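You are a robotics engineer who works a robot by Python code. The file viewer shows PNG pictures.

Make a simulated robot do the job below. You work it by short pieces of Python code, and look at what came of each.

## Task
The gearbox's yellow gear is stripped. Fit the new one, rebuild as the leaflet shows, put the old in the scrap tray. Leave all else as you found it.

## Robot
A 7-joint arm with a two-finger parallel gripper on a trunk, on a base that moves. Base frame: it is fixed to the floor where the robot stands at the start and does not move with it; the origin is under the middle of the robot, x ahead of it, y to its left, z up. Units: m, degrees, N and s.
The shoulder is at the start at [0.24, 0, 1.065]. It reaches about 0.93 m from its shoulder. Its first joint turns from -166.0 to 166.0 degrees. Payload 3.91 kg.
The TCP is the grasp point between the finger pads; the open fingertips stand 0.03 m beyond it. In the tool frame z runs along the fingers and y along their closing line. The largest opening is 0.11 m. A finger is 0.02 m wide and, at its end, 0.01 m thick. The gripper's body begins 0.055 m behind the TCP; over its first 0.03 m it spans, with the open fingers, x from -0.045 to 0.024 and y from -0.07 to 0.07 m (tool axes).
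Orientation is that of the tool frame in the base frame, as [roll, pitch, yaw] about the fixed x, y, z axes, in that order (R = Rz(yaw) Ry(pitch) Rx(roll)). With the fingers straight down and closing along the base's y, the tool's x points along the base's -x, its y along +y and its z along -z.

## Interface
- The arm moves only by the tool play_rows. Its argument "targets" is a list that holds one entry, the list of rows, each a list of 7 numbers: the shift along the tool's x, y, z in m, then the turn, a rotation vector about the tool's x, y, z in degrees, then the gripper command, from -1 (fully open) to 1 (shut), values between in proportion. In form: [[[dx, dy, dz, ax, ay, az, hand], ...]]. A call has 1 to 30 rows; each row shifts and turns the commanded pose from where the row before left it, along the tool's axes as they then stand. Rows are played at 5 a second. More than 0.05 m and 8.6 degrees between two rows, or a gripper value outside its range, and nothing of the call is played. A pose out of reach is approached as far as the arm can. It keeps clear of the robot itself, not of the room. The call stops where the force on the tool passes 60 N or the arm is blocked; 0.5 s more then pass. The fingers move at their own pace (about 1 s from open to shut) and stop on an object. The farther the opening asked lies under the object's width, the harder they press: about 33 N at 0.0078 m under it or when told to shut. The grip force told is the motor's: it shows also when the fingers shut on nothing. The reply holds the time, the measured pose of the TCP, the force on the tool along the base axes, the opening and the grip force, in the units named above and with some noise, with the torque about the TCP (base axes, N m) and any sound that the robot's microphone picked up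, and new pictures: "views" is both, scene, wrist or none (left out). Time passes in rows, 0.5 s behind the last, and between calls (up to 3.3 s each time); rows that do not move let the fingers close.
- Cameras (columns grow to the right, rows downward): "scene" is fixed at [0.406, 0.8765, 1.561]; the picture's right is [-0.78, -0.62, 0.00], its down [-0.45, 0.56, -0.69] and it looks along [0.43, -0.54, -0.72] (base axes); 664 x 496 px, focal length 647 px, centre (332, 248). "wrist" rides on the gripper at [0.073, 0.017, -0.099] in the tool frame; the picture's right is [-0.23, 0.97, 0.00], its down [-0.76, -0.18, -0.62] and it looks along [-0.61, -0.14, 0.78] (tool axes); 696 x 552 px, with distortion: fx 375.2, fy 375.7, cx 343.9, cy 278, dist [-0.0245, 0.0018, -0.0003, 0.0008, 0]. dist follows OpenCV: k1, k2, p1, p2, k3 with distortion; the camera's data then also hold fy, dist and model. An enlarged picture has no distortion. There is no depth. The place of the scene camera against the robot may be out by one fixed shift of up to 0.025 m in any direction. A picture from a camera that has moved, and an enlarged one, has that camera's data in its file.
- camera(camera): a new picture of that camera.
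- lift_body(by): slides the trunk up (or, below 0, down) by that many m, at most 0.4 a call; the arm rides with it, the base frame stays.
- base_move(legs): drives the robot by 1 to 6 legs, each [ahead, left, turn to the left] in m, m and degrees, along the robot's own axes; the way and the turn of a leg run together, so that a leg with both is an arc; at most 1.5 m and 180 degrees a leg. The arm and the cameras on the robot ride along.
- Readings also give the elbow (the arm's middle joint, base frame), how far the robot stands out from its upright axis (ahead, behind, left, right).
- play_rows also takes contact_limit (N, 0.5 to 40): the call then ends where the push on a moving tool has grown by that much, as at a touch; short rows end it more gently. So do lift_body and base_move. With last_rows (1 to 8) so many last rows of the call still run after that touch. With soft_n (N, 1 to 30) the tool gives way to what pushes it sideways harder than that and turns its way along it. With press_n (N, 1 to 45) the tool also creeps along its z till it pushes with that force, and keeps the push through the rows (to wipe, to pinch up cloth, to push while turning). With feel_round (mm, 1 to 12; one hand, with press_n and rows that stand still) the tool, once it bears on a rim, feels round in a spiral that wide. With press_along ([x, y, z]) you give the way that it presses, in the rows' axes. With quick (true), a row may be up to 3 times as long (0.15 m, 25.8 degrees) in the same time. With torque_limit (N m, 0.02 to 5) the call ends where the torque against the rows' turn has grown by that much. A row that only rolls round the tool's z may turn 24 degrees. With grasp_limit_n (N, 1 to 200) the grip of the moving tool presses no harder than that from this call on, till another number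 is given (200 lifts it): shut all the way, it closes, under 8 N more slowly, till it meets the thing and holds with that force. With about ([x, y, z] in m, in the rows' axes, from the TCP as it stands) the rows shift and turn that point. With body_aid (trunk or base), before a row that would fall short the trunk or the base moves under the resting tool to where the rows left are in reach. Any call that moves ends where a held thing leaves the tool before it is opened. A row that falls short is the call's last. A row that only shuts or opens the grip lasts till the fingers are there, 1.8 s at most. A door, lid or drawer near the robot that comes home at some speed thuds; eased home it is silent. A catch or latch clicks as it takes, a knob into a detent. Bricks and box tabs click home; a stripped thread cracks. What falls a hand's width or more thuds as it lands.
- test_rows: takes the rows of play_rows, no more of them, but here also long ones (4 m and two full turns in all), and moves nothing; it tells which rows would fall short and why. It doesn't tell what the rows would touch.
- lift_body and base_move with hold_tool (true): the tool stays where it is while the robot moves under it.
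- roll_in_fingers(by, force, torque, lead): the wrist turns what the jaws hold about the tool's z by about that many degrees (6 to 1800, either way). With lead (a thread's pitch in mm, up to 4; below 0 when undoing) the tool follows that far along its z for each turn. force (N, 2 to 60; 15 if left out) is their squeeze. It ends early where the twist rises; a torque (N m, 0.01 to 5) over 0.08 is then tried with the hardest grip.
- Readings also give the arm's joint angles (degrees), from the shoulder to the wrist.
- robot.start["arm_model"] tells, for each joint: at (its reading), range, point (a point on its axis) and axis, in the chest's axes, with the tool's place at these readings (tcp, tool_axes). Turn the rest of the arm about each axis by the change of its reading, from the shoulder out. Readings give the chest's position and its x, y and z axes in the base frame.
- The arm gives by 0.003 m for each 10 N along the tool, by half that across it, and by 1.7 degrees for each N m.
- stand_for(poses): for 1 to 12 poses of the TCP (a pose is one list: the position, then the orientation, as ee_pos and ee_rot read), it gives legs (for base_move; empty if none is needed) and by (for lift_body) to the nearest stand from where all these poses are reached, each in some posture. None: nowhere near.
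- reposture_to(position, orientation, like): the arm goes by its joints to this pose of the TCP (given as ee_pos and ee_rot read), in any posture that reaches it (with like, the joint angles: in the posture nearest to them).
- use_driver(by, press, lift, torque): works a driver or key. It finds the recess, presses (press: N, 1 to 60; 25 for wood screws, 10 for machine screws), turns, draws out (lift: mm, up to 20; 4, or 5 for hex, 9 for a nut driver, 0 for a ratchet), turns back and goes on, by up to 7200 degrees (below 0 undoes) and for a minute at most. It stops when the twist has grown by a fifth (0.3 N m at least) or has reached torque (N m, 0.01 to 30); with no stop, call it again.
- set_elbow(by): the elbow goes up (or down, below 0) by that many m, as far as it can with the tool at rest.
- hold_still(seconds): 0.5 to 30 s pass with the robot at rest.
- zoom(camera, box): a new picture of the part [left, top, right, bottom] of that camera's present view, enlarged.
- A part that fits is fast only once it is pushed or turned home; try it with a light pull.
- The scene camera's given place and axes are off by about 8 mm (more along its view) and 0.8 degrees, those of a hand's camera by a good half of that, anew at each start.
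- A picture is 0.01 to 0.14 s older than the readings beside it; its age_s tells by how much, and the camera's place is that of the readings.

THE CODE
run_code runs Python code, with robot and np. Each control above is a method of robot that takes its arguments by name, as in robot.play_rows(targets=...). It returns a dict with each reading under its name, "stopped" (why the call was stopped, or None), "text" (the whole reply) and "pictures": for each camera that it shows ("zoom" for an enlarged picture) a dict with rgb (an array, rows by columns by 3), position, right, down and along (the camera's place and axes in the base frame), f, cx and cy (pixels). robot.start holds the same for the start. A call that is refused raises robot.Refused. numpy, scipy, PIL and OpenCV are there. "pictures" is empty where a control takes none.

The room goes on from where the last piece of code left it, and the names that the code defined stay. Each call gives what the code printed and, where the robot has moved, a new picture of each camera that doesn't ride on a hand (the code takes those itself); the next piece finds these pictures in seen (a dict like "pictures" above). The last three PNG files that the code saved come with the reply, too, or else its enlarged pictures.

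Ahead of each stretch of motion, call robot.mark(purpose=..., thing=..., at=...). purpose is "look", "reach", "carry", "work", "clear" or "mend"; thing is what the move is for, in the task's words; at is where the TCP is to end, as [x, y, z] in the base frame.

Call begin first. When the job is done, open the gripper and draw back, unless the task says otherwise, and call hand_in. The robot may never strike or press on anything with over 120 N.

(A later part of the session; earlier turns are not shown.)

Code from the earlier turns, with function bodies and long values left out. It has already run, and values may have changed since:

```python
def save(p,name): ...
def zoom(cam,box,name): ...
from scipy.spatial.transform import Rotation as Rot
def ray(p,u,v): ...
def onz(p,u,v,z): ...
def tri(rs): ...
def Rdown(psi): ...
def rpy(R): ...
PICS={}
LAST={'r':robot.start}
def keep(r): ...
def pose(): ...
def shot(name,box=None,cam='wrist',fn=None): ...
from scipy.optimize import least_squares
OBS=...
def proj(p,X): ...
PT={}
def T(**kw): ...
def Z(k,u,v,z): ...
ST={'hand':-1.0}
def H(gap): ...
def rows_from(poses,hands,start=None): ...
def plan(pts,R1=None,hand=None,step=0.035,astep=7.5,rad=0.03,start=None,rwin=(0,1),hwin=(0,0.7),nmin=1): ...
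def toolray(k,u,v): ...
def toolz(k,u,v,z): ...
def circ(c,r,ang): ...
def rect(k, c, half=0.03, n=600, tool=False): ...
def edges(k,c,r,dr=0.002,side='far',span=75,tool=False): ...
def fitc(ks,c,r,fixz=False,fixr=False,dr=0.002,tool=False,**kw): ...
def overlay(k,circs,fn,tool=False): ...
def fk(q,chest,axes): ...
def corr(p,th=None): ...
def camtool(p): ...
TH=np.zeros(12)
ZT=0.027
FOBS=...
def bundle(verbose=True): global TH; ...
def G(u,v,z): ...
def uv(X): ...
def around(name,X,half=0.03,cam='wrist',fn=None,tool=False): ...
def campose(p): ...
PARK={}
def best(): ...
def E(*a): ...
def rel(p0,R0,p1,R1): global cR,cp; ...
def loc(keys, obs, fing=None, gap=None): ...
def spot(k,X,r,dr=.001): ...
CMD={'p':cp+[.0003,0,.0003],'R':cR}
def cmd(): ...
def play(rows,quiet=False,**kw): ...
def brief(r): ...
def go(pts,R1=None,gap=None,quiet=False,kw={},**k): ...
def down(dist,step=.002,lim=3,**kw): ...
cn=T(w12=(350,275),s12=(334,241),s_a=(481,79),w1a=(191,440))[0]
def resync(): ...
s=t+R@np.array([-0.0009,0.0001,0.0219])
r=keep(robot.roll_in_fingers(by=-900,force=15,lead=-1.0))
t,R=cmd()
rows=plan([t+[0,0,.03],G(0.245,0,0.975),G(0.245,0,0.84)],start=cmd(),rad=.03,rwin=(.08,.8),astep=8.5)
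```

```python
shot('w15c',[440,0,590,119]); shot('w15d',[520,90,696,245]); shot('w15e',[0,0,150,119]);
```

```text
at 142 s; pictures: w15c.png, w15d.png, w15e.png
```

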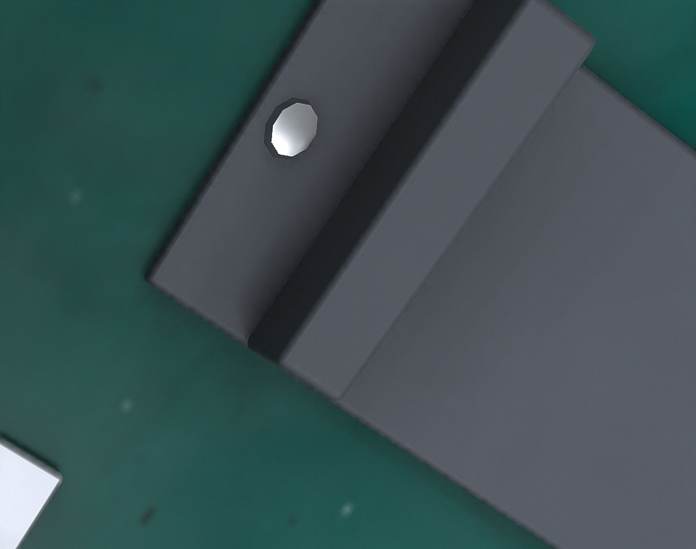

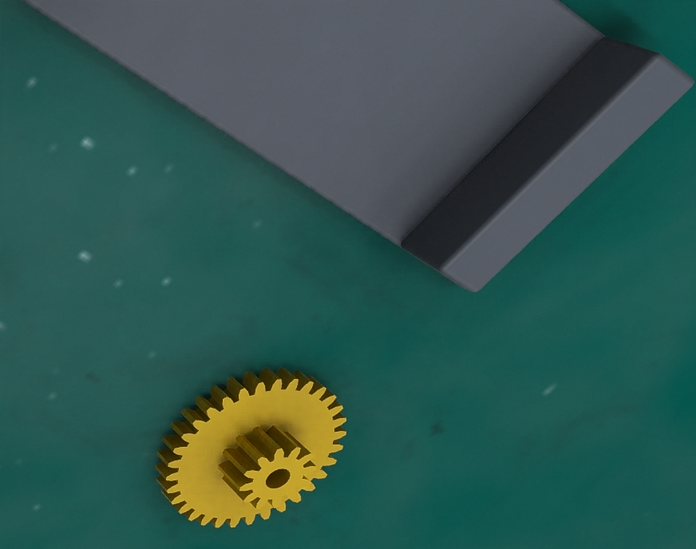

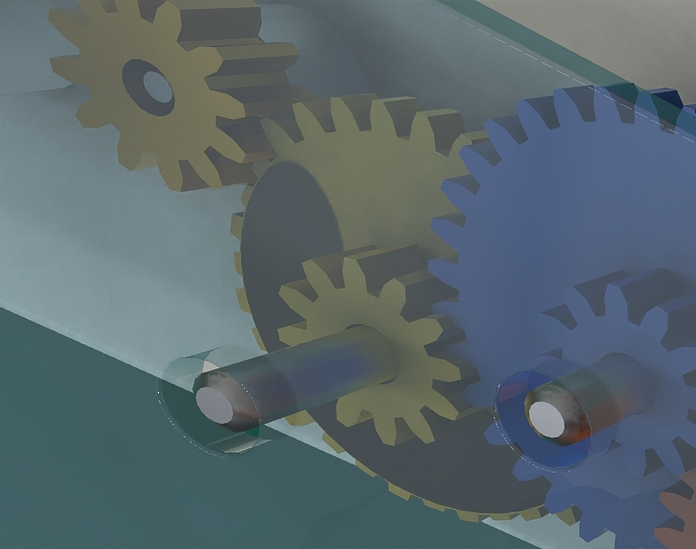

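```python
def add(n,**kw): OBS.setdefault(n,{}).update(kw)
add('studF',w3b=(358.5,285),w8b=(359,283),w12=(349.5,259.5),w13=(359,280))
add('shB',w3c=(350,289),w7c=(197,110),w12b=(293,412),w15e=(546.5,419))
add('shY',w3c=(511,452),w7c=(349,270),w15e=(214.5,405))
add('shO',w7=(501,435),w8=(507.5,448),w12b=(344,261),w15b=(269,256))
add('mot',w3c=(411,417),w7c=(260,240),w15e=(148.5,87))
add('hub',w7=(349,323),s7=(337,217),w8=(356,357),w12b=(211.5,224),w15b=(445,328))
add('hexF',w15=(573,47),w2a=(190.5,55))
add('plateFL',w15c=(62,478))
add('newY',w15d=(278,478),s_c=(525,202))
add('restScrew',w15c=(294,130),s_c=(113,409))
add('restA',w15c=(594,42),s_c=(89,312))
add('restC',w15d=(474,291),s_c=(389,147)); add('restD',w15d=(441,270),s_c=(374,167)); add('restE',w15d=(694,82),s_c=(269,100)); add('restF',w15d=(659,53),s_c=(254,119))
SFO=[('s2',1,-1,(199,216),.0629),('s2',-1,-1,(159,262),.0629),('s2',-1,1,(399,362),.0629),('s3',1,-1,(249,205),.0539),('s3',-1,-1,(207,255),.0539),('s3',-1,1,(420,346),.0539),
('s7',-1,1,(397,271),.0353),('s7',1,-1,(295,163),.0353),('s8',-1,1,(380,316),.0321),('s8',1,-1,(293,208),.0321),('s8',-1,-1,(252,258),.0321),('s12',-1,1,(380,316),.0363),('s12',1,-1,(279,207),.0363),('s12',-1,-1,(238,256),.0363)]
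FOBS+=[('w12',(110,176),1,-1,.0363),('w12',(171,342),-1,-1,.0363),('w12',(517,86),1,1,.0363),('w11',(198,193),1,-1,.0212),('w11',(449,136),1,1,.0212)]
def skey(k): return tuple(np.round(PICS[k].get('tcp0',PICS[k]['tcp']),4))
def bundle(verbose=True):
    global TH
    names=[n for n in OBS if len(OBS[n])>1]
    for p in PICS.values(): p.setdefault('tcp0',p.get('tcp',np.zeros(3))); p.setdefault('R0',p.get('R')); p.setdefault('tcp',p['tcp0'])
    X0=[tri([ray(corr(PICS[k]),*q) for k,q in OBS[n].items()])[0] for n in names]
    st={}
    for n in names:
        for k in OBS[n]:
            p=PICS[k]
            if p['cam']=='wrist' and skey(k) not in st:
                c,e=campose(p); st[skey(k)]=(len(st),(p['tcp0']+c)/2,Rot.from_matrix([p['R0'],E(*e)]).mean().as_matrix(),k,c)
    ns=len(st); b=14+6*ns
    sig=np.array([.004]*3+[np.radians(.35)]*3+[.015]*3+[np.radians(.6)]*3)
    def sp(v,k):
        i,t0,R0=st[skey(k)][:3]; d=v[14+6*i:20+6*i]; return t0+d[:3],Rot.from_rotvec(d[3:]).as_matrix()@R0
    def res(v,rep=False):
        th=v[:12]; out=[th/sig,v[14:b]/np.tile([.0007]*3+[np.radians(.06)]*3,ns)]; cache={}
        def cam(k):
            if k not in cache:
                p=dict(PICS[k])
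                if skey(k) in st: p['tcp'],p['R']=sp(v,k)
                cache[k]=corr(p,th)
            return cache[k]
        for i,n in enumerate(names):
            X=v[b+3*i:b+3+3*i]; l=[]
            for k,q_ in OBS[n].items():
                q=cam(k); d=np.linalg.norm(X-q['position'])
                e=(proj(q,X)[0]-q_)*d/q['f']; s=np.hypot(1.0*d/q['f'],0.00012 if n[:2] in('st','sh','hu','he','mo','ne') else .0004); out.append(e/s); l.append(round(float(np.linalg.norm(e))*1000,1))
            if rep: print(n,X,l)
        l=[]
        for k,q_,sx,sy,g in FOBS+[(k,q_,sx,sy,g) for k,sx,sy,q_,g in SFO]:
            q=cam(k); X=q['tcp']+q['R']@np.array([sx*v[12],sy*(g/2+v[13]),ZT]); e=(proj(q,X)[0]-q_)*np.linalg.norm(X-q['position'])/q['f']; out.append(e/(0.0002 if k[0]=='w' else .0004)); l.append(round(float(np.linalg.norm(e))*1000,1))
        if rep: print('fingers',l)
        return np.concatenate(out)
    s=least_squares(res,np.concatenate([TH,[.01,.001],np.zeros(6*ns)]+X0),x_scale=0.001,loss='soft_l1',f_scale=2.0,max_nfev=25)
    TH=s.x[:12]
    for i,n in enumerate(names): PT[n]=s.x[b+3*i:b+3+3*i]
    for k in PICS:
        if skey(k) in st: PICS[k]['tcp'],PICS[k]['R']=sp(s.x,k)
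    if verbose:
        res(s.x,True)
        for key,(i,t0,R0,k,c) in st.items(): print(k,'vs ee',np.round((PICS[k]['tcp']-key)*1e3,1),'vs cam',np.round((PICS[k]['tcp']-c)*1e3,1))
    print('wrist t mm',TH[:3]*1e3,'r deg',np.degrees(TH[3:6]),'finger',s.x[12:14]); print('scene',TH[6:9]*1e3,np.degrees(TH[9:]))
bundle()
```

```text
plateFR [0.7186 0.2322 0.8039] [0.4, 0.1, 0.2]
plateNR [0.6882 0.4792 0.8056] [0.2, 0.2, 0.0]
plateNL [0.7716 0.4895 0.8056] [0.2, 0.4, 0.1]
studN [0.7357 0.4366 0.919 ] [0.0, 0.1, 0.1]
studF [0.7541 0.2858 0.9189] [0.2, 0.2, 0.2, 0.1, 0.1, 0.0, 0.0]
shY [0.7361 0.3928 0.9068] [0.1, 0.1, 0.1, 0.1, 0.1, 0.0]
shB [0.7486 0.3723 0.9069] [0.0, 0.3, 0.0, 0.1, 0.1, 0.1, 0.1]
shO [0.7415 0.3473 0.907 ] [0.1, 0.1, 0.1, 0.0, 0.0, 0.1]
hexN [0.7478 0.462  0.8682] [0.1, 0.1, 0.0]
blkF [0.7252 0.2797 0.8059] [0.4, 0.1, 0.3]
blkNtop [0.7023 0.4679 0.855 ] [0.3, 0.1, 0.3]
covNR [0.7072 0.4432 0.9079] [0.5, 0.2, 0.3]
covNL [0.7621 0.4499 0.9075] [0.2, 0.3, 0.2]
covFR [0.7278 0.2726 0.9076] [0.3, 0.5, 0.2]
mot [0.7437 0.4133 0.881 ] [0.1, 0.0, 0.1, 0.1, 0.0]
hub [0.7545 0.3229 0.9245] [0.1, 0.1, 0.0, 0.1, 0.2]
hexF [0.772  0.264  0.8683] [0.0, 0.0]
newY [0.797  0.1158 0.8159] [0.1, 0.2]
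restScrew [0.844  0.2478 0.8069] [0.1, 0.1]
restA [0.8658 0.2306 0.8175] [0.0, 0.0]
restC [0.8394 0.1224 0.8177] [0.1, 0.2]
restD [0.8385 0.1308 0.8171] [0.3, 0.4]
restE [0.8784 0.1269 0.8177] [0.0, 0.0]
restF [0.8779 0.1348 0.8161] [0.1, 0.1]
fingers [0.1, 0.1, 0.1, 0.1, 0.1, 0.1, 0.2, 0.1, 0.1, 0.2, 0.1, 0.0, 0.2, 0.1, 0.2, 0.0, 0.3, 0.6, 0.3, 0.2, 0.2, 0.4, 0.3, 0.3]
w0z vs ee [-0.8 -0.1 -0.2] vs cam [ 0.7 -0.   0.2]
w1a vs ee [-0.2 -0.2 -0.6] vs cam [-0.3  1.   0.3]
w2c vs ee [-0.5  0.  -0.4] vs cam [ 0.5 -0.6 -0.3]
w3b vs ee [-0.  -0.6 -1.6] vs cam [-0.6 -0.6  0.7]
w8b vs ee [-0.4  0.  -0.8] vs cam [ 0.4 -0.7  1.3]
w12 vs ee [-0.4  0.7  0.4] vs cam [0.1 0.3 0.2]
w13 vs ee [ 0.5 -0.6 -1. ] vs cam [-0.7  0.3  0.8]
w7c vs ee [-0.4  0.  -0.6] vs cam [1.  0.5 0.7]
w15e vs ee [1.4 0.5 0.4] vs cam [-0.4 -0.8  0.6]
w12b vs ee [-0.5  0.1 -0.7] vs cam [-0.1  0.   0.6]
w7 vs ee [-0.4  0.7 -0.4] vs cam [0.9 0.5 0.8]
w8 vs ee [ 0.1 -0.3 -0.9] vs cam [ 0.3 -0.1  0.6]
wrist t mm [-5.13   -2.1081  5.1201] r deg [ 0.4315 -0.1688  0.2311] finger [0.0097 0.0008]
scene [ 12.8898 -22.2629  -2.8685] [ 0.1242  0.5876 -0.1038]
at 142 s; pictures: none, as the robot has not moved
```

```python
_loc=loc
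def loc(keys,*a,**k):
    for x in keys: PICS[x].setdefault('tcp0',PICS[x]['tcp']); PICS[x].setdefault('R0',PICS[x]['R'])
    return _loc(keys,*a,**k)
U=PT['studF']-PT['studN']; U[2]=0; U/=np.linalg.norm(U); V=np.array([-U[1],U[0],0]); PSI=float(np.degrees(np.arctan2(U[1],U[0]))); O0=np.r_[PT['studN'][:2],0]; print(PSI)
NF=np.r_[PT['studF'][:2],0]; NN=np.r_[PT['studN'][:2],0]
robot.mark(purpose='carry',thing='far nut',at=list(G(0.245,0,0.832)))
t,R=cmd()
go([t+[0,0,.012]],R1=R,step=.006,quiet=True,kw=dict(contact_limit=6))
if not LAST['r']['stopped']:
    go([t+[0,0,.03],G(0.245,0,0.975),G(0.245,0,0.841)],rad=.03,rwin=(.02,.75),astep=8.5)
    r=down(.012,.002,2.5)
around('w16',[0,0,.02],.025,tool=True); around('s16',PT['studF'],.03,'scene');
```

```text
-83.06012727852692
{'stopped': None, 'time': 149.0, 'ee_pos': [0.7659, 0.1929, 0.8421], 'ee_rot': [180.0, 0.1, -82.9], 'force': [-0.6, -0.1, -0.4], 'ft_torque': [0.0, 0.01, 0.0], 'finger_gap': 0.0235, 'grip_force': 31.5, 'joint angles': [-78.2, 84.7, 91.3, 140.4, 94.3, 93.4, 20.7], "joints allow a turn about the tool's z of": [150.0, -190.0]} | best-cmd mm [ 0.1 -0.6  1.3]
{'stopped': "stopped in row 6: the force on the tool changed by as much as was asked; the commanded pose now lies on the row's line, as far along as the tool got", 'time': 151.0, 'ee_pos': [0.7665, 0.194, 0.8303], 'ee_rot': [180.0, 0.1, -83.0], 'force': [-0.3, -0.4, -0.2], 'ft_torque': [0.02, 0.01, 0.03], 'finger_gap': 0.0235, 'grip_force': 31.3, 'joint angles': [-78.2, 84.2, 93.2, 140.1, 96.1, 92.6, 20.9], "joints allow a turn about the tool's z of": [150.0, -190.0]} | best-cmd mm [1.  0.2 0. ]
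at 151 s; pictures: scene, w16.png, s16.png
```

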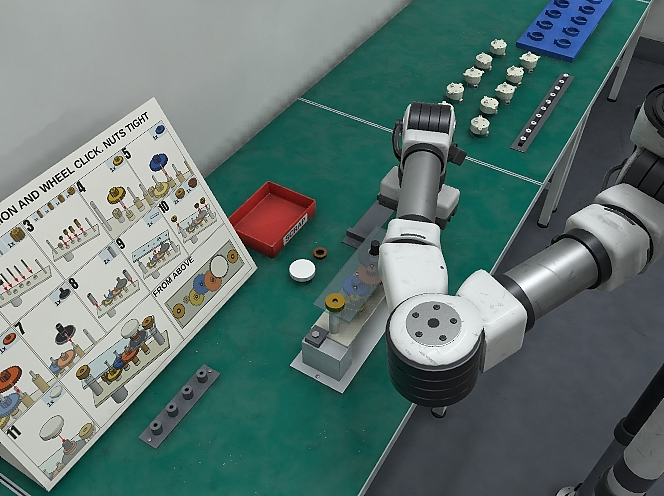

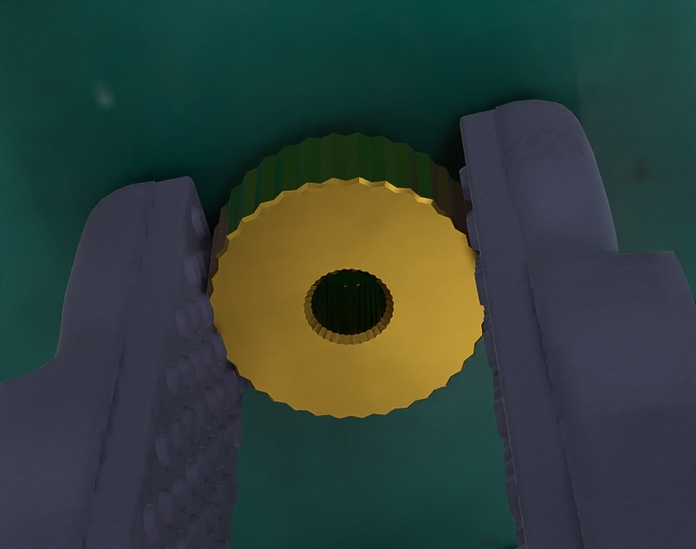

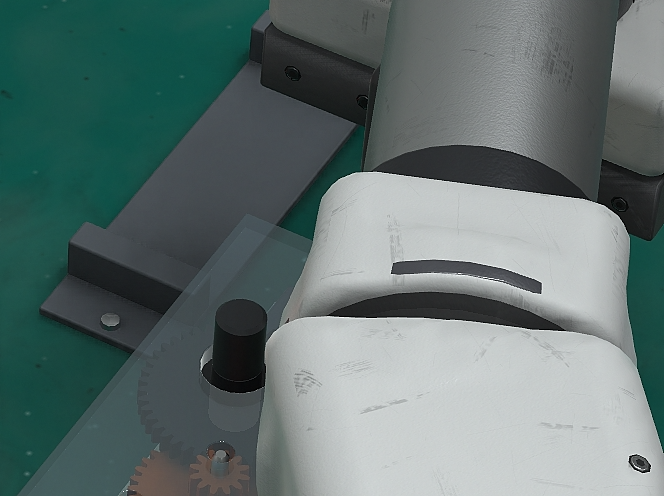

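```python
print(LAST['r']['elbow'])
PARK['nutF']=cmd()[0]
robot.mark(purpose='clear',thing='far nut',at=list(G(0.245,0,0.975)))
r=play([[0,0,0,0,0,0,H(0.036)]],quiet=True); around('wpark_nutF',[0,0,.02],.025,tool=True)
print(fitc(['w16'],[0,0,.016],.0122,tool=True,fixz=True,span=70),fitc(['wpark_nutF'],[0,0,.016],.0122,tool=True,fixz=True,span=70))
robot.mark(purpose='reach',thing='near nut',at=list(NN+[0,0,.938]))
t,R=cmd()
go([np.r_[t[:2],0.982],NN+[0,0,.982],NN+[0,0,.9405]],rad=0.03)
p=around('w17',PT['studN'],.025); around('s17',PT['studN'],.03,'scene')
c,rr,e=fitc(['w17'],[0,0,best()[0][2]-PT['studN'][2]],.002,tool=True,fixz=True,span=178,dr=.0015); print(c,rr,e,LAST['r']['elbow'])
```

```text
[0.5661, 0.4935, 1.0278]
(array([-0.0008, -0.0002,  0.016 ]), 0.01228, 0.077) (array([-0.0008, -0.0002,  0.016 ]), 0.01228, 0.069)
{'stopped': None, 'time': 155.4, 'ee_pos': [0.7378, 0.4351, 0.9432], 'ee_rot': [180.0, 0.0, -83.0], 'force': [-0.3, -0.5, 0.2], 'ft_torque': [0.0, -0.01, -0.01], 'finger_gap': 0.0356, 'grip_force': 0.1, 'joint angles': [-107.9, 96.0, 79.6, 122.9, 79.3, 95.5, 66.7], "joints allow a turn about the tool's z of": [100.0, -160.0]} | best-cmd mm [ 1.8 -1.5  2.8]
[-0.0018  0.0007  0.0243] 0.00202 0.014 [0.3824, 0.5037, 1.1084]
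at 155 s; pictures: scene, wpark_nutF.png, w17.png, s17.png
```

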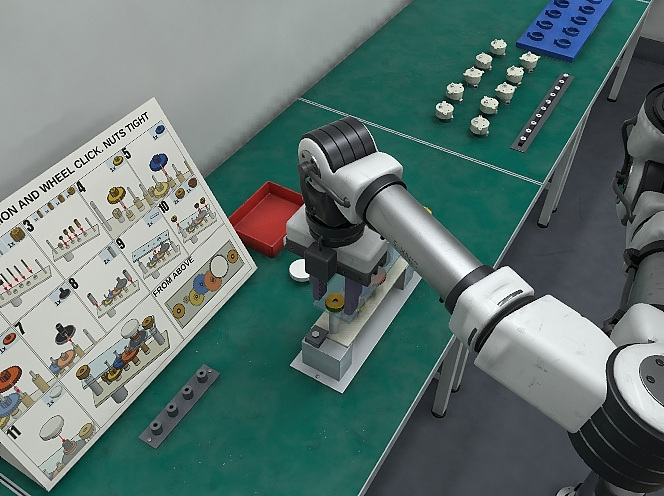

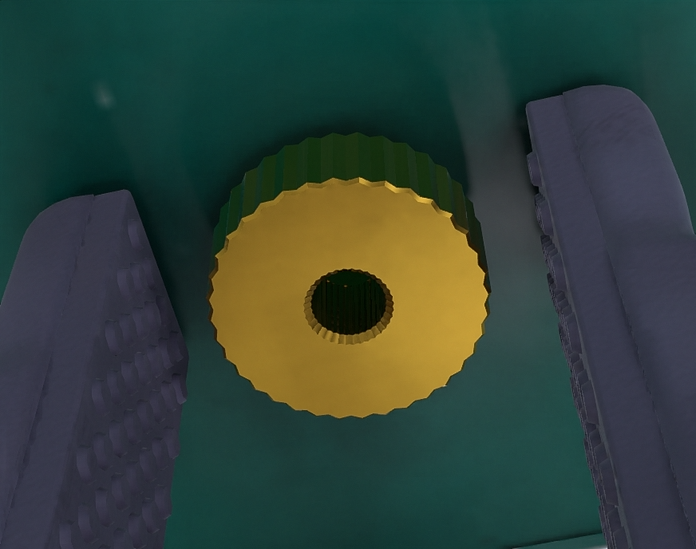

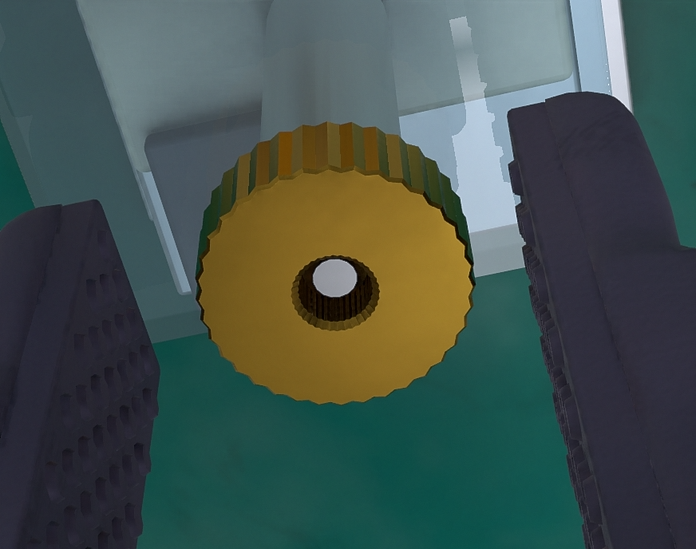

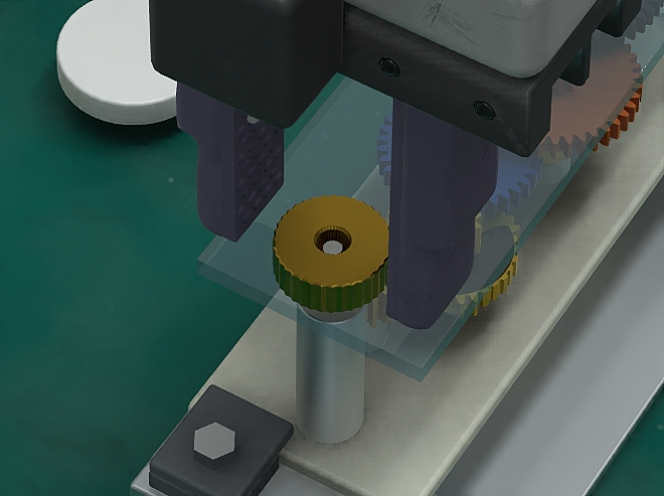

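```python
r=play([[-0.0016,0.0007,0.004,0,0,0,H(0.032)]])
p=around('w18',PT['studN'],.025,fn='a.png')
c,rr,e=fitc(['w18'],[0,0,best()[0][2]-PT['studN'][2]],.002,tool=True,fixz=True,span=178,dr=.0015); print(c,rr,e)
```

```text
{'stopped': None, 'time': 156.2, 'ee_pos': [0.7356, 0.4375, 0.9395], 'ee_rot': [180.0, 0.1, -83.0], 'force': [0.5, 0.1, 0.1], 'ft_torque': [0.01, 0.0, 0.01], 'finger_gap': 0.0317, 'grip_force': 0.1, 'joint angles': [-108.1, 95.6, 80.1, 122.9, 79.9, 95.3, 67.0], "joints allow a turn about the tool's z of": [100.0, -170.0]} | best-cmd mm [ 1.2 -0.3  2.1]
[0.0008 0.0004 0.0196] 0.00201 0.016
at 156 s; pictures: scene, a.png
```

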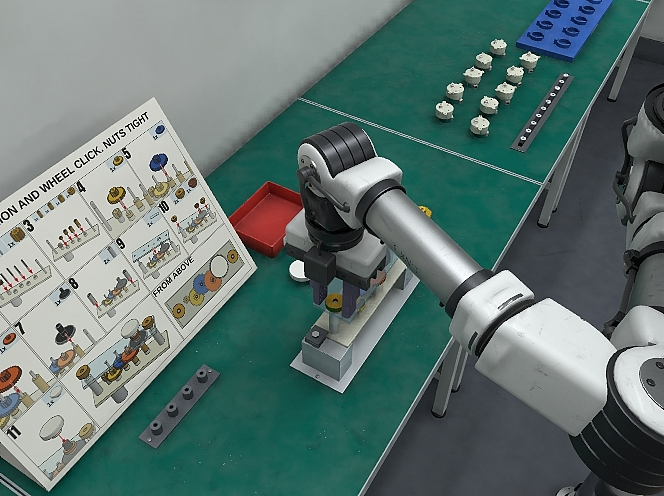

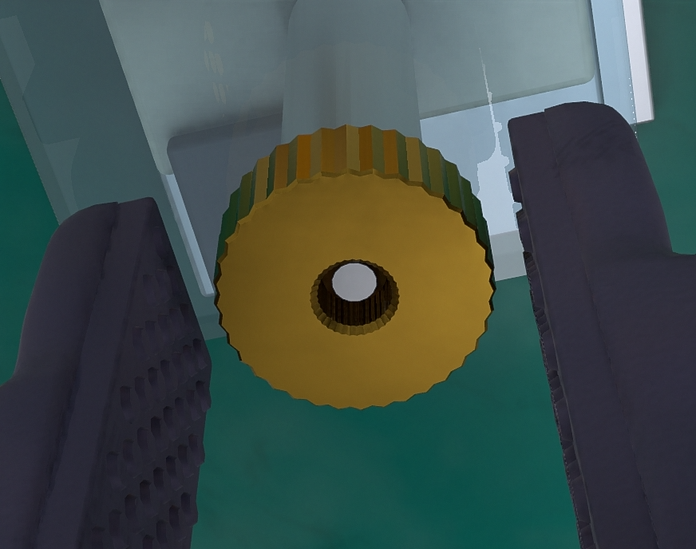

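```python
robot.mark(purpose='work',thing='near nut',at=list(NN+[0,0,.945]))
r=keep(robot.roll_in_fingers(by=-1800,force=15,torque=0.8,lead=-1.0)); resync(); brief(r)
p=around('w19',PT['studN'],.025); around('s19',PT['studN'],.03,'scene');
```

```text
{'stopped': None, 'time': 215.0, 'ee_pos': [0.7375, 0.4364, 0.9455], 'ee_rot': [179.9, 0.8, 67.8], 'force': [0.4, -0.1, 0.2], 'mean force': [-0.19, 0.06, -2.1], 'ft_torque': [0.0, 0.04, 0.01], 'finger_gap': 0.0384, 'grip_force': 0.0, 'joint angles': [-109.6, 107.8, 85.2, 122.1, 71.5, 84.6, -80.4], 'fingers rolled': -1410.0, 'strokes': 9} | best-cmd mm [0. 0. 0.]
at 215 s; pictures: scene, w19.png, s19.png
```

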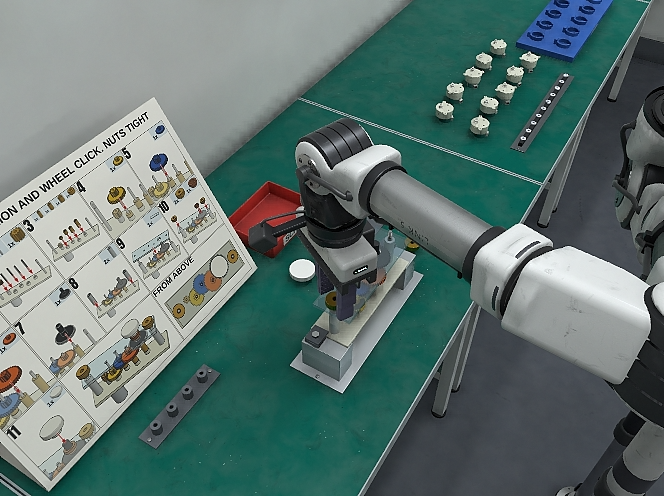

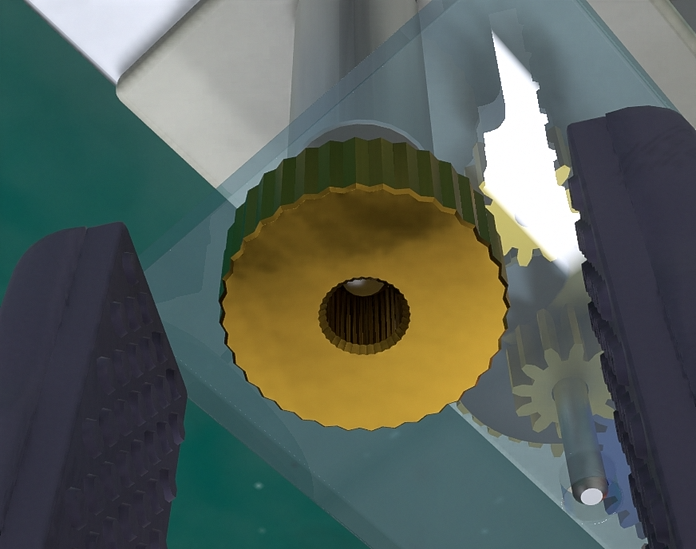

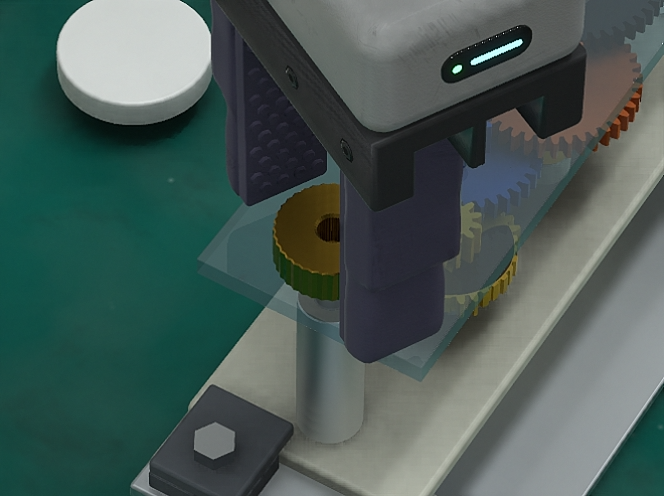

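```python
def yaw(): return float(np.degrees(np.arctan2(CMD['R'][1,0],CMD['R'][0,0])))
def turnback(p,by,gap):
    y=yaw(); sg=np.sign(by)
    rows=rows_from([(np.array(p),Rdown(y-sg*8))],[H(gap)],cmd()); rest=by-sg*8; n=int(np.ceil(abs(rest)/22))
    return play(rows+[[0,0,0,0,0,rest/n,H(gap)]]*n)
turnback(NN+[0,0,.9435],150,.034)
r=keep(robot.roll_in_fingers(by=-600,force=15,lead=-1.0)); resync(); brief(r)
p=around('w20',PT['studN'],.025); around('s20',PT['studN'],.03,'scene');
```

```text
{'stopped': None, 'time': 217.1, 'ee_pos': [0.7354, 0.4368, 0.9439], 'ee_rot': [-179.8, -0.2, -82.3], 'force': [0.3, -0.6, 0.0], 'ft_torque': [0.0, 0.01, 0.01], 'finger_gap': 0.0341, 'grip_force': 0.1, 'joint angles': [-108.0, 94.6, 78.3, 122.8, 79.5, 97.1, 66.0], "joints allow a turn about the tool's z of": [100.0, -180.0]} | best-cmd mm [-0.8 -0.3 -0.6]
{'stopped': 'it has come off its thread and is still held', 'time': 223.7, 'ee_pos': [0.7365, 0.4373, 0.9487], 'ee_rot': [-179.8, -0.2, 67.8], 'force': [0.1, -0.4, 0.4], 'ft_torque': [-0.01, -0.01, 0.0], 'finger_gap': 0.0241, 'grip_force': 12.8, 'joint angles': [-109.8, 109.6, 85.4, 122.4, 71.1, 83.4, -80.3], 'fingers rolled': -150.0, 'strokes': 2} | best-cmd mm [0. 0. 0.]
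at 224 s; pictures: scene, w20.png, s20.png
```

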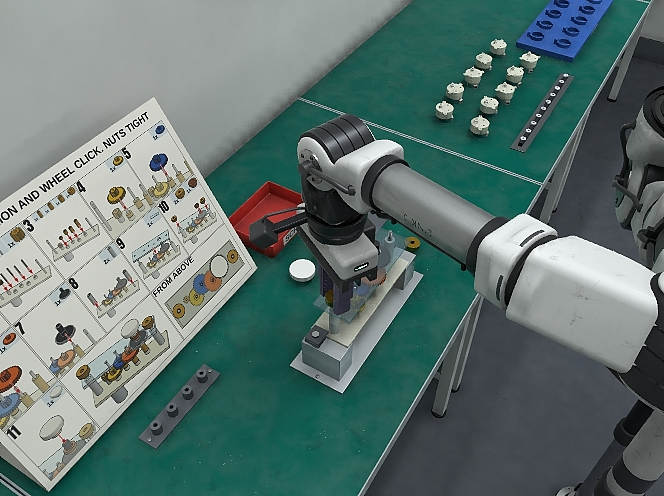

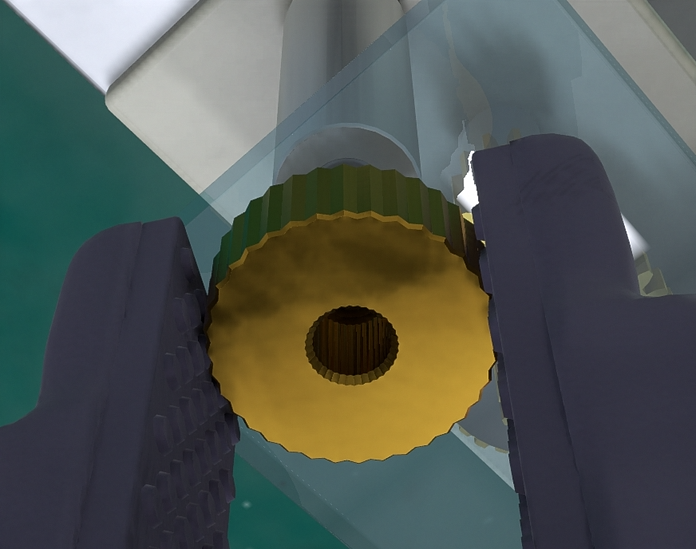

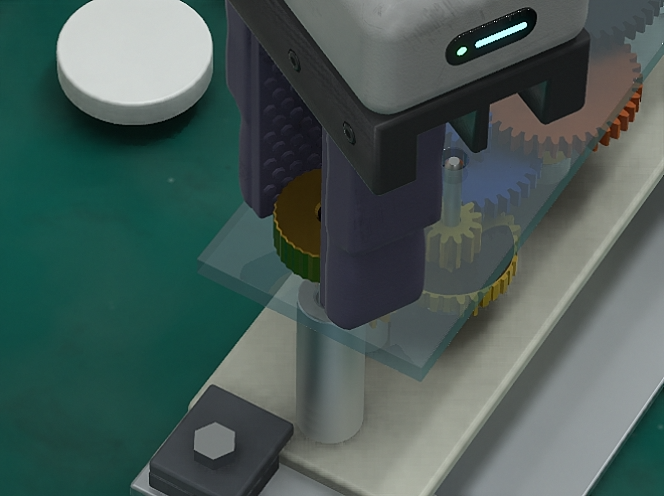

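```python
import inspect
def plan(pts,R1=None,hand=None,step=0.035,astep=8.4,rad=0.03,start=None,rwin=(0,1),hwin=(0,0.7),nmin=1):
    p0,R0=start if start is not None else cmd()
    if R1 is None: R1=Rdown(PSI)
    P=[p0]+[np.array(q,float) for q in pts]; D=[P[0]]
    for i in range(1,len(P)-1):
        a,b,c=P[i-1],P[i],P[i+1]; la,lc=np.linalg.norm(a-b),np.linalg.norm(c-b); rr=min(rad,la*(.5 if i>1 else .8),lc*(.5 if i<len(P)-2 else .7))
        s,e=b+(a-b)/la*rr,b+(c-b)/lc*rr
        D+=[(1-t)**2*s+2*t*(1-t)*b+t*t*e for t in np.linspace(0,1,12)]
    D=np.array(D+[P[-1]]); L=np.r_[0,np.cumsum(np.linalg.norm(np.diff(D,axis=0),axis=1))]
    rv=Rot.from_matrix(R0.T@R1).as_rotvec(); h0=ST['hand']; h1=h0 if hand is None else hand
    n=nmin
    while True:
        t=np.arange(0,n+1)/n; s=0.15*t+0.85*(3*t*t-2*t**3)
        sr=np.clip((t-rwin[0])/(rwin[1]-rwin[0]),0,1)
        if np.diff(s).max()*L[-1]<=step and np.diff(sr).max()*np.degrees(np.linalg.norm(rv))<=astep: break
        n+=1
    poses=[(np.array([np.interp(x*L[-1],L,D[:,j]) for j in range(3)]),R0@Rot.from_rotvec(rv*y).as_matrix()) for x,y in zip(s[1:],sr[1:])]
    hands=[h0+(h1-h0)*float(np.clip((x-hwin[0])/(hwin[1]-hwin[0]),0,1)) for x in s[1:]]
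    return rows_from(poses,hands,(p0,R0))
print(fitc(['w20'],[0,0,.016],.01228,tool=True,fixr=True,span=70))
robot.mark(purpose='carry',thing='near nut',at=list(G(-0.115,0,0.83)))
t,R=cmd(); YN=68.0
go([t+[0,0,.022],G(-0.115,0,0.97),G(-0.115,0,0.839)],R1=Rdown(YN),rad=.012)
r=down(.012,.002,2.5)
around('w21',[0,0,.02],.025,tool=True); around('s21',G(.076,0,.9),.06,'scene');
```

```text
(array([-0.0011, -0.0001,  0.0177]), 0.01228, 0.082)
{'stopped': None, 'time': 226.3, 'ee_pos': [0.7216, 0.5499, 0.8383], 'ee_rot': [180.0, 0.3, 68.2], 'force': [-1.0, 0.3, -0.1], 'ft_torque': [0.03, -0.02, 0.02], 'finger_gap': 0.0236, 'grip_force': 31.2, 'joint angles': [-110.5, 96.3, 97.2, 108.6, 86.1, 81.3, -65.8], "joints allow a turn about the tool's z of": [230.0, -100.0]} | best-cmd mm [-0.4 -1.1 -0.8]
{'stopped': "stopped in row 5: the force on the tool changed by as much as was asked; the commanded pose now lies on the row's line, as far along as the tool got", 'time': 227.8, 'ee_pos': [0.721, 0.5496, 0.8342], 'ee_rot': [180.0, 0.2, 68.3], 'force': [-0.1, 0.4, 0.6], 'ft_torque': [0.02, -0.01, -0.02], 'finger_gap': 0.0236, 'grip_force': 31.8, 'joint angles': [-110.5, 96.0, 97.7, 108.5, 86.6, 80.9, -65.9], "joints allow a turn about the tool's z of": [230.0, -100.0]} | best-cmd mm [-0.9 -1.1  0. ]
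at 228 s; pictures: scene, w21.png, s21.png
```

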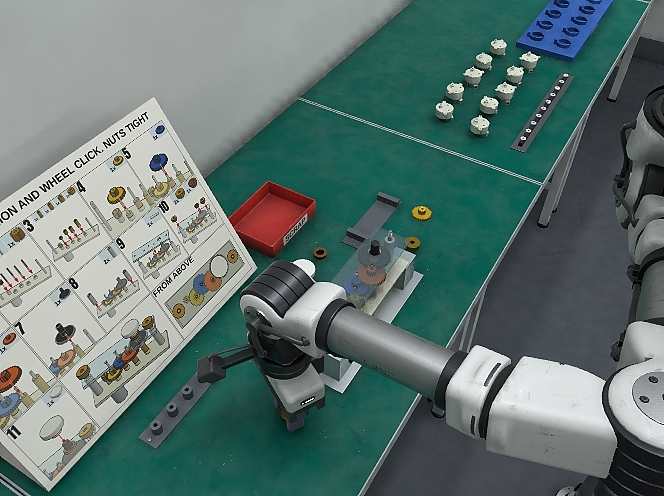

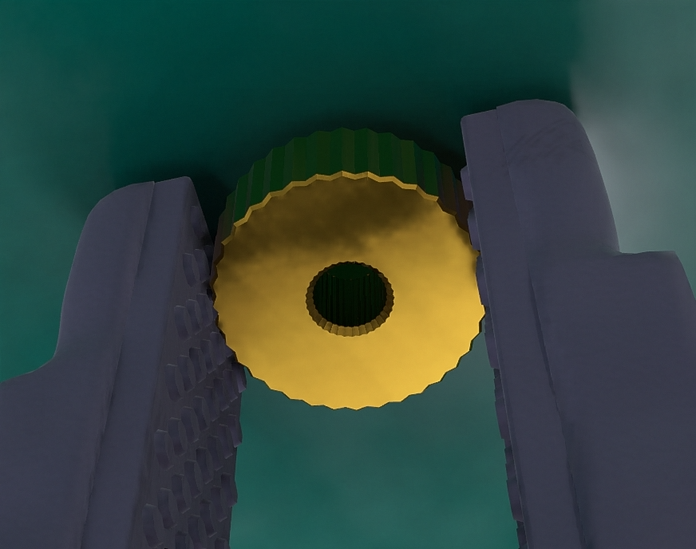

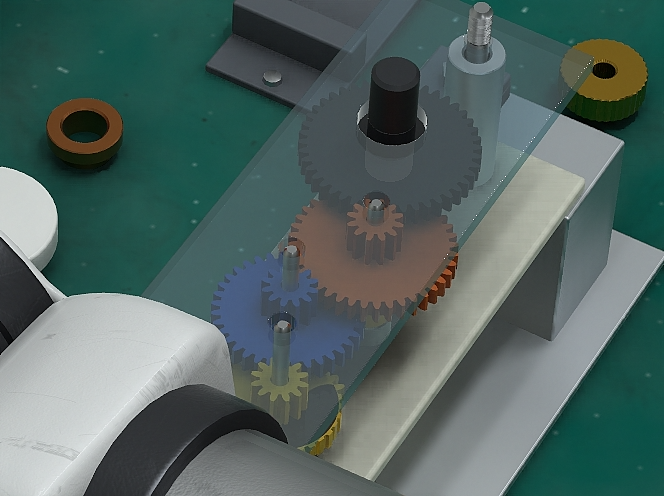

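```python
PARK['nutN']=cmd()[0]
robot.mark(purpose='clear',thing='near nut',at=list(G(-0.115,0,0.97)))
r=play([[0,0,0,0,0,0,H(0.038)]],quiet=True); around('wpark_nutN',[0,0,.02],.025,tool=True,fn=False)
print(fitc(['wpark_nutN'],[0,0,.0177],.0122,tool=True,fixz=True,span=70))
robot.mark(purpose='reach',thing='clear cover',at=list(G(.076,0,.926)))
t,R=cmd()
go([np.r_[t[:2],0.985],G(.076,0,.985),G(.076,0,.945)],gap=.074,rad=0.04,rwin=(.27,.88),hwin=(.2,.8))
shot('w22f'); around('w22',G(.076,0,.908),.045); around('s22',G(.076,0,.91),.06,'scene'); around('w22b',PT['studF'],.025,fn=False);around('w22c',PT['studN'],.025,fn=False);
```

```text
(array([-0.0011, -0.0001,  0.0177]), 0.01224, 0.07)
{'stopped': None, 'time': 235.1, 'ee_pos': [0.7449, 0.3604, 0.9463], 'ee_rot': [-179.9, 0.1, -82.6], 'force': [0.1, 0.7, -0.4], 'ft_torque': [-0.03, -0.02, 0.0], 'finger_gap': 0.0735, 'grip_force': 0.1, 'joint angles': [-102.4, 96.4, 77.2, 130.5, 76.9, 95.4, 52.9], "joints allow a turn about the tool's z of": [120.0, -130.0]} | best-cmd mm [-0.2 -1.2  1. ]
at 235 s; pictures: scene, w22f.png, w22.png, s22.png
```

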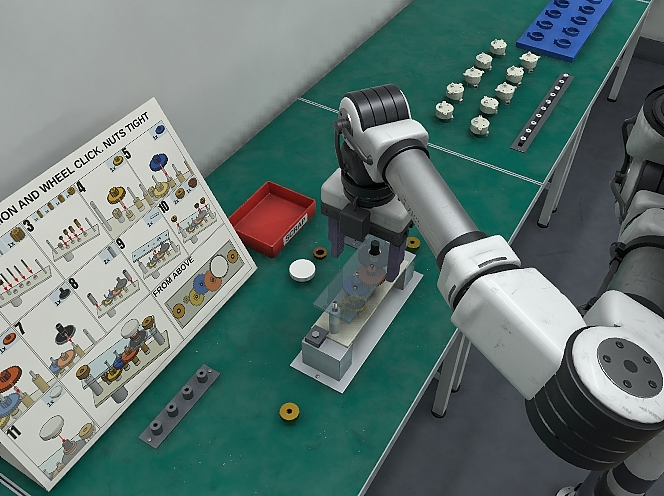

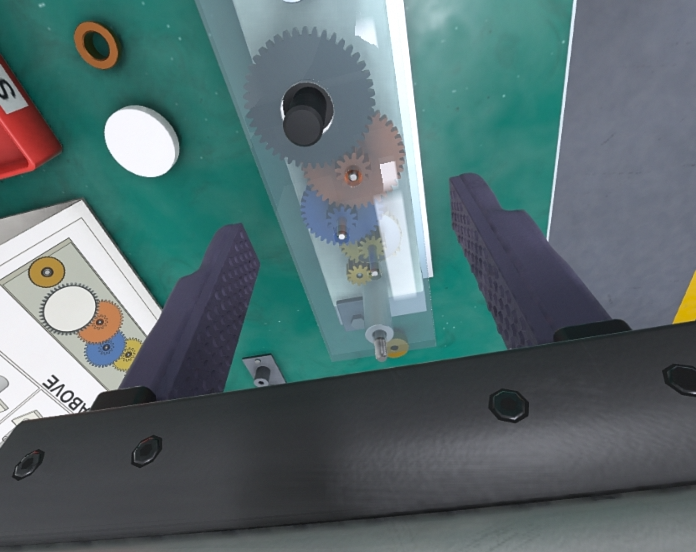

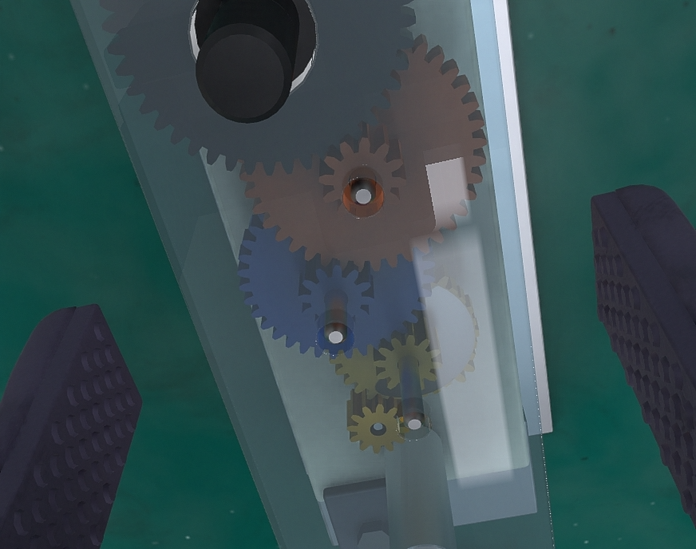

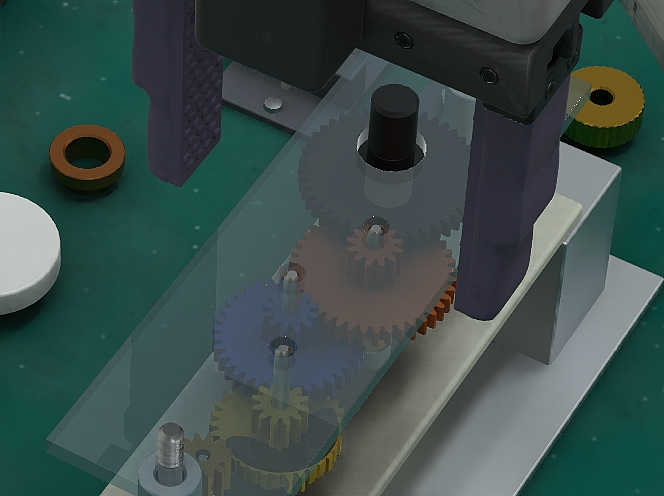

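```python
t,R=loc(['w22f','w22','s22'],[('w22','shO',(363.5,196)),('w22','shB',(336,337)),('w22','shY',(414.5,424)),('w22','hub',(243,77)),('w22','mot',(378,429))],[('s22',-1,1,(456,310)),('s22',1,-1,(221,141)),('s22',-1,-1,(180,186))],0.0735)
def adopt(t,R=None,w=1.0):
    CMD['p']=CMD['p']+(t-CMD['p'])*w
    if R is not None: CMD['R']=Rot.from_matrix([CMD['R'],R]).mean([.3,.7]).as_matrix()
print(t-CMD['p']); adopt(t,R,.7)
go([G(.076,0,.926)],gap=.066,step=.012,hwin=(.3,1))
p=around('w23',G(.076,0,.908),.045,fn=False)
r=play([[0,0,0,0,0,0,1.0]],grasp_limit_n=22)
shot('w24f',fn=False); p=around('w24',G(.085,0,.908),.035); around('s24',G(.076,0,.91),.06,'scene'); around('w24b',G(.04,0,.908),.03);
```

```text
loc [0.7451 0.3604 0.9449] [-179.8755    0.0411  -82.601 ] shift [ 0.3924  0.409  -1.0704] res [-0.1  0.2 -0.5 -0.  -0.4 -0.1  0.5  0.2 -0.3 -0.1 -0.6 -0.5 -0.4 -1.3
  0.2  1.1]
[ 0.0002 -0.0008 -0.0001]
{'stopped': None, 'time': 235.9, 'ee_pos': [0.7433, 0.3596, 0.9266], 'ee_rot': [179.6, -0.2, -83.1], 'force': [-0.8, 0.9, 0.6], 'ft_torque': [-0.01, 0.0, 0.02], 'finger_gap': 0.0654, 'grip_force': 0.1, 'joint angles': [-102.4, 95.1, 80.0, 130.9, 79.2, 94.4, 53.4], "joints allow a turn about the tool's z of": [120.0, -170.0]} | best-cmd mm [-1.2 -1.3 -0.4]
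{'stopped': None, 'time': 237.1, 'ee_pos': [0.7433, 0.3596, 0.9266], 'ee_rot': [179.6, -0.2, -83.1], 'force': [0.2, 0.2, 0.5], 'mean force': [-0.01, -0.21, -0.14], 'ft_torque': [0.0, -0.02, 0.0], 'finger_gap': 0.0557, 'grip_force': 20.0, 'joint angles': [-102.4, 95.1, 80.0, 131.0, 79.2, 94.3, 53.4], "joints allow a turn about the tool's z of": [120.0, -170.0]} | best-cmd mm [-1.2 -1.3 -0.4]
at 237 s; pictures: scene, w24.png, s24.png, w24b.png
```

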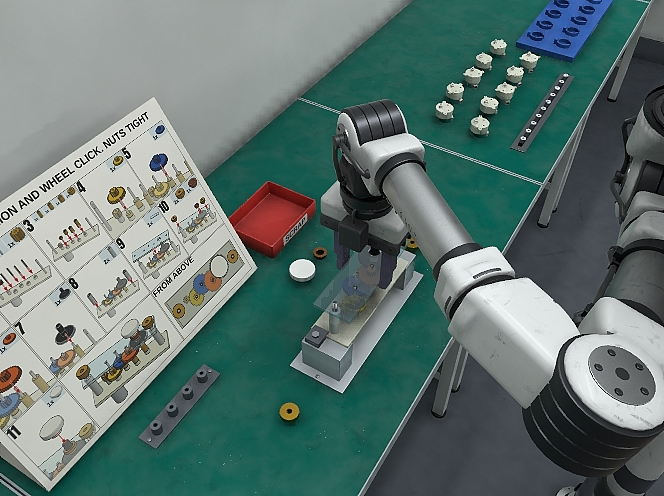

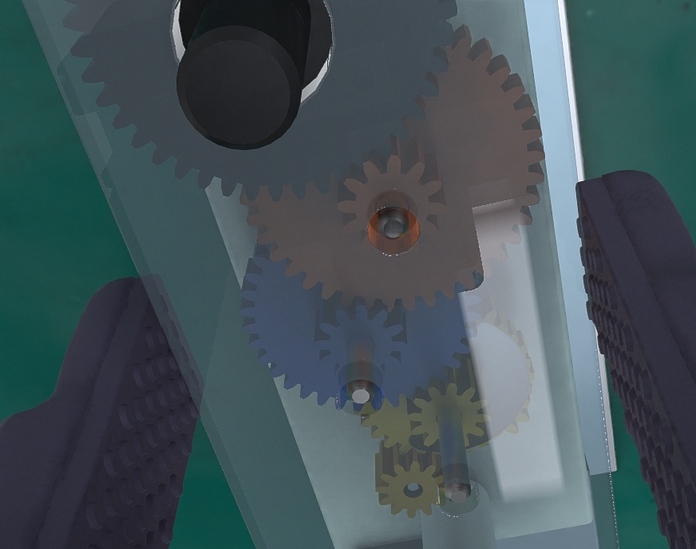

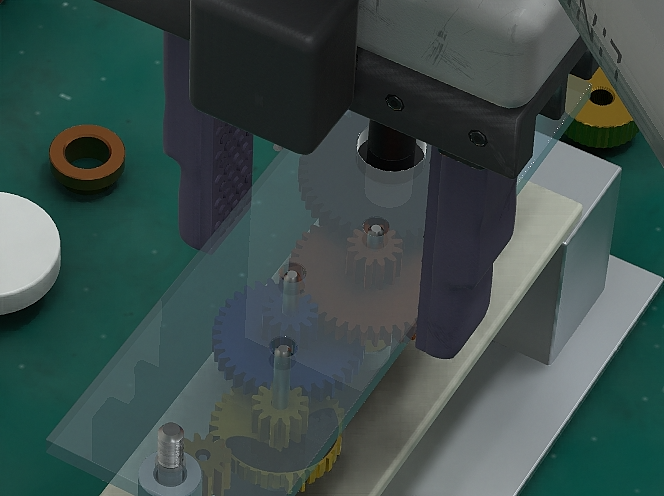

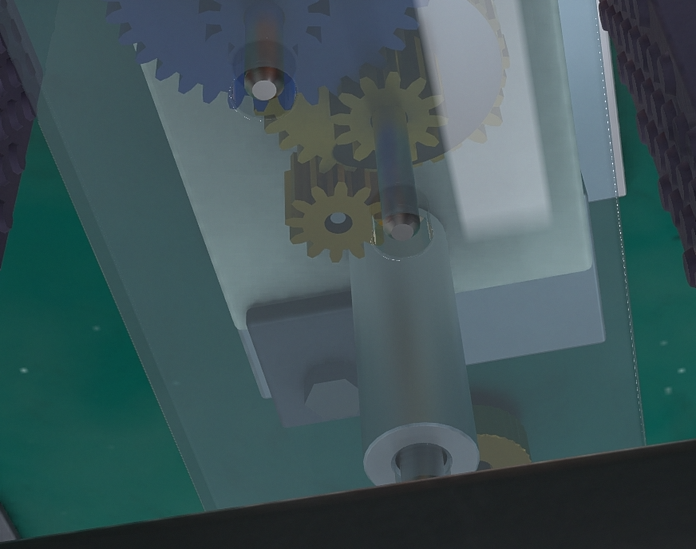

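```python
tC,RC=loc(['w24f','w24','w24b','s24'],[('w24','shO',(394,227)),('w24b','shB',(264,89)),('w24b','shY',(402,232)),('w24','hub',(238,93)),('w24b','mot',(338,222))],[('s24',-1,1,(417,348))],0.0557)
ra,rc,re_=uv(PT['restA']),uv(PT['restC']),uv(PT['restE']); print(ra,rc,re_,uv(tC))
REST=G((ra[0]-.01+re_[0])/2,(rc[1]+re_[1])/2,0)
robot.mark(purpose='carry',thing='clear cover',at=list(REST+[0,0,.84]))
t,R=cmd()
go([t+[0,0,.03]],R1=R,step=.005,kw=dict(contact_limit=8))
shot('w25f',fn=False); p=around('w25',G(.085,0,.925),.045); around('s25',G(.076,0,.92),.075,'scene');
```

```text
loc [0.7451 0.3607 0.9258] [179.6079  -0.1832 -83.1658] shift [1.3284 0.7798 0.1856] res [-0.4  0.6 -0.2  0.2 -0.1 -0.5  0.2  0.2 -0.2 -0.  -0.4  0. ]
[0.2202 0.1042 0.8175] [0.3244 0.0649 0.8177] [0.3246 0.1042 0.8177] [0.0765 0.0001 0.9258]
{'stopped': None, 'time': 239.2, 'ee_pos': [0.7454, 0.3606, 0.9578], 'ee_rot': [179.8, -0.1, -83.1], 'force': [-0.3, 0.3, -1.0], 'ft_torque': [-0.01, -0.02, 0.01], 'finger_gap': 0.0556, 'grip_force': 19.3, 'joint angles': [-102.2, 97.2, 75.8, 129.7, 75.0, 96.4, 53.6], "joints allow a turn about the tool's z of": [120.0, -120.0]} | best-cmd mm [ 0.3 -0.7  0.5]
at 239 s; pictures: scene, w25.png, s25.png
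```

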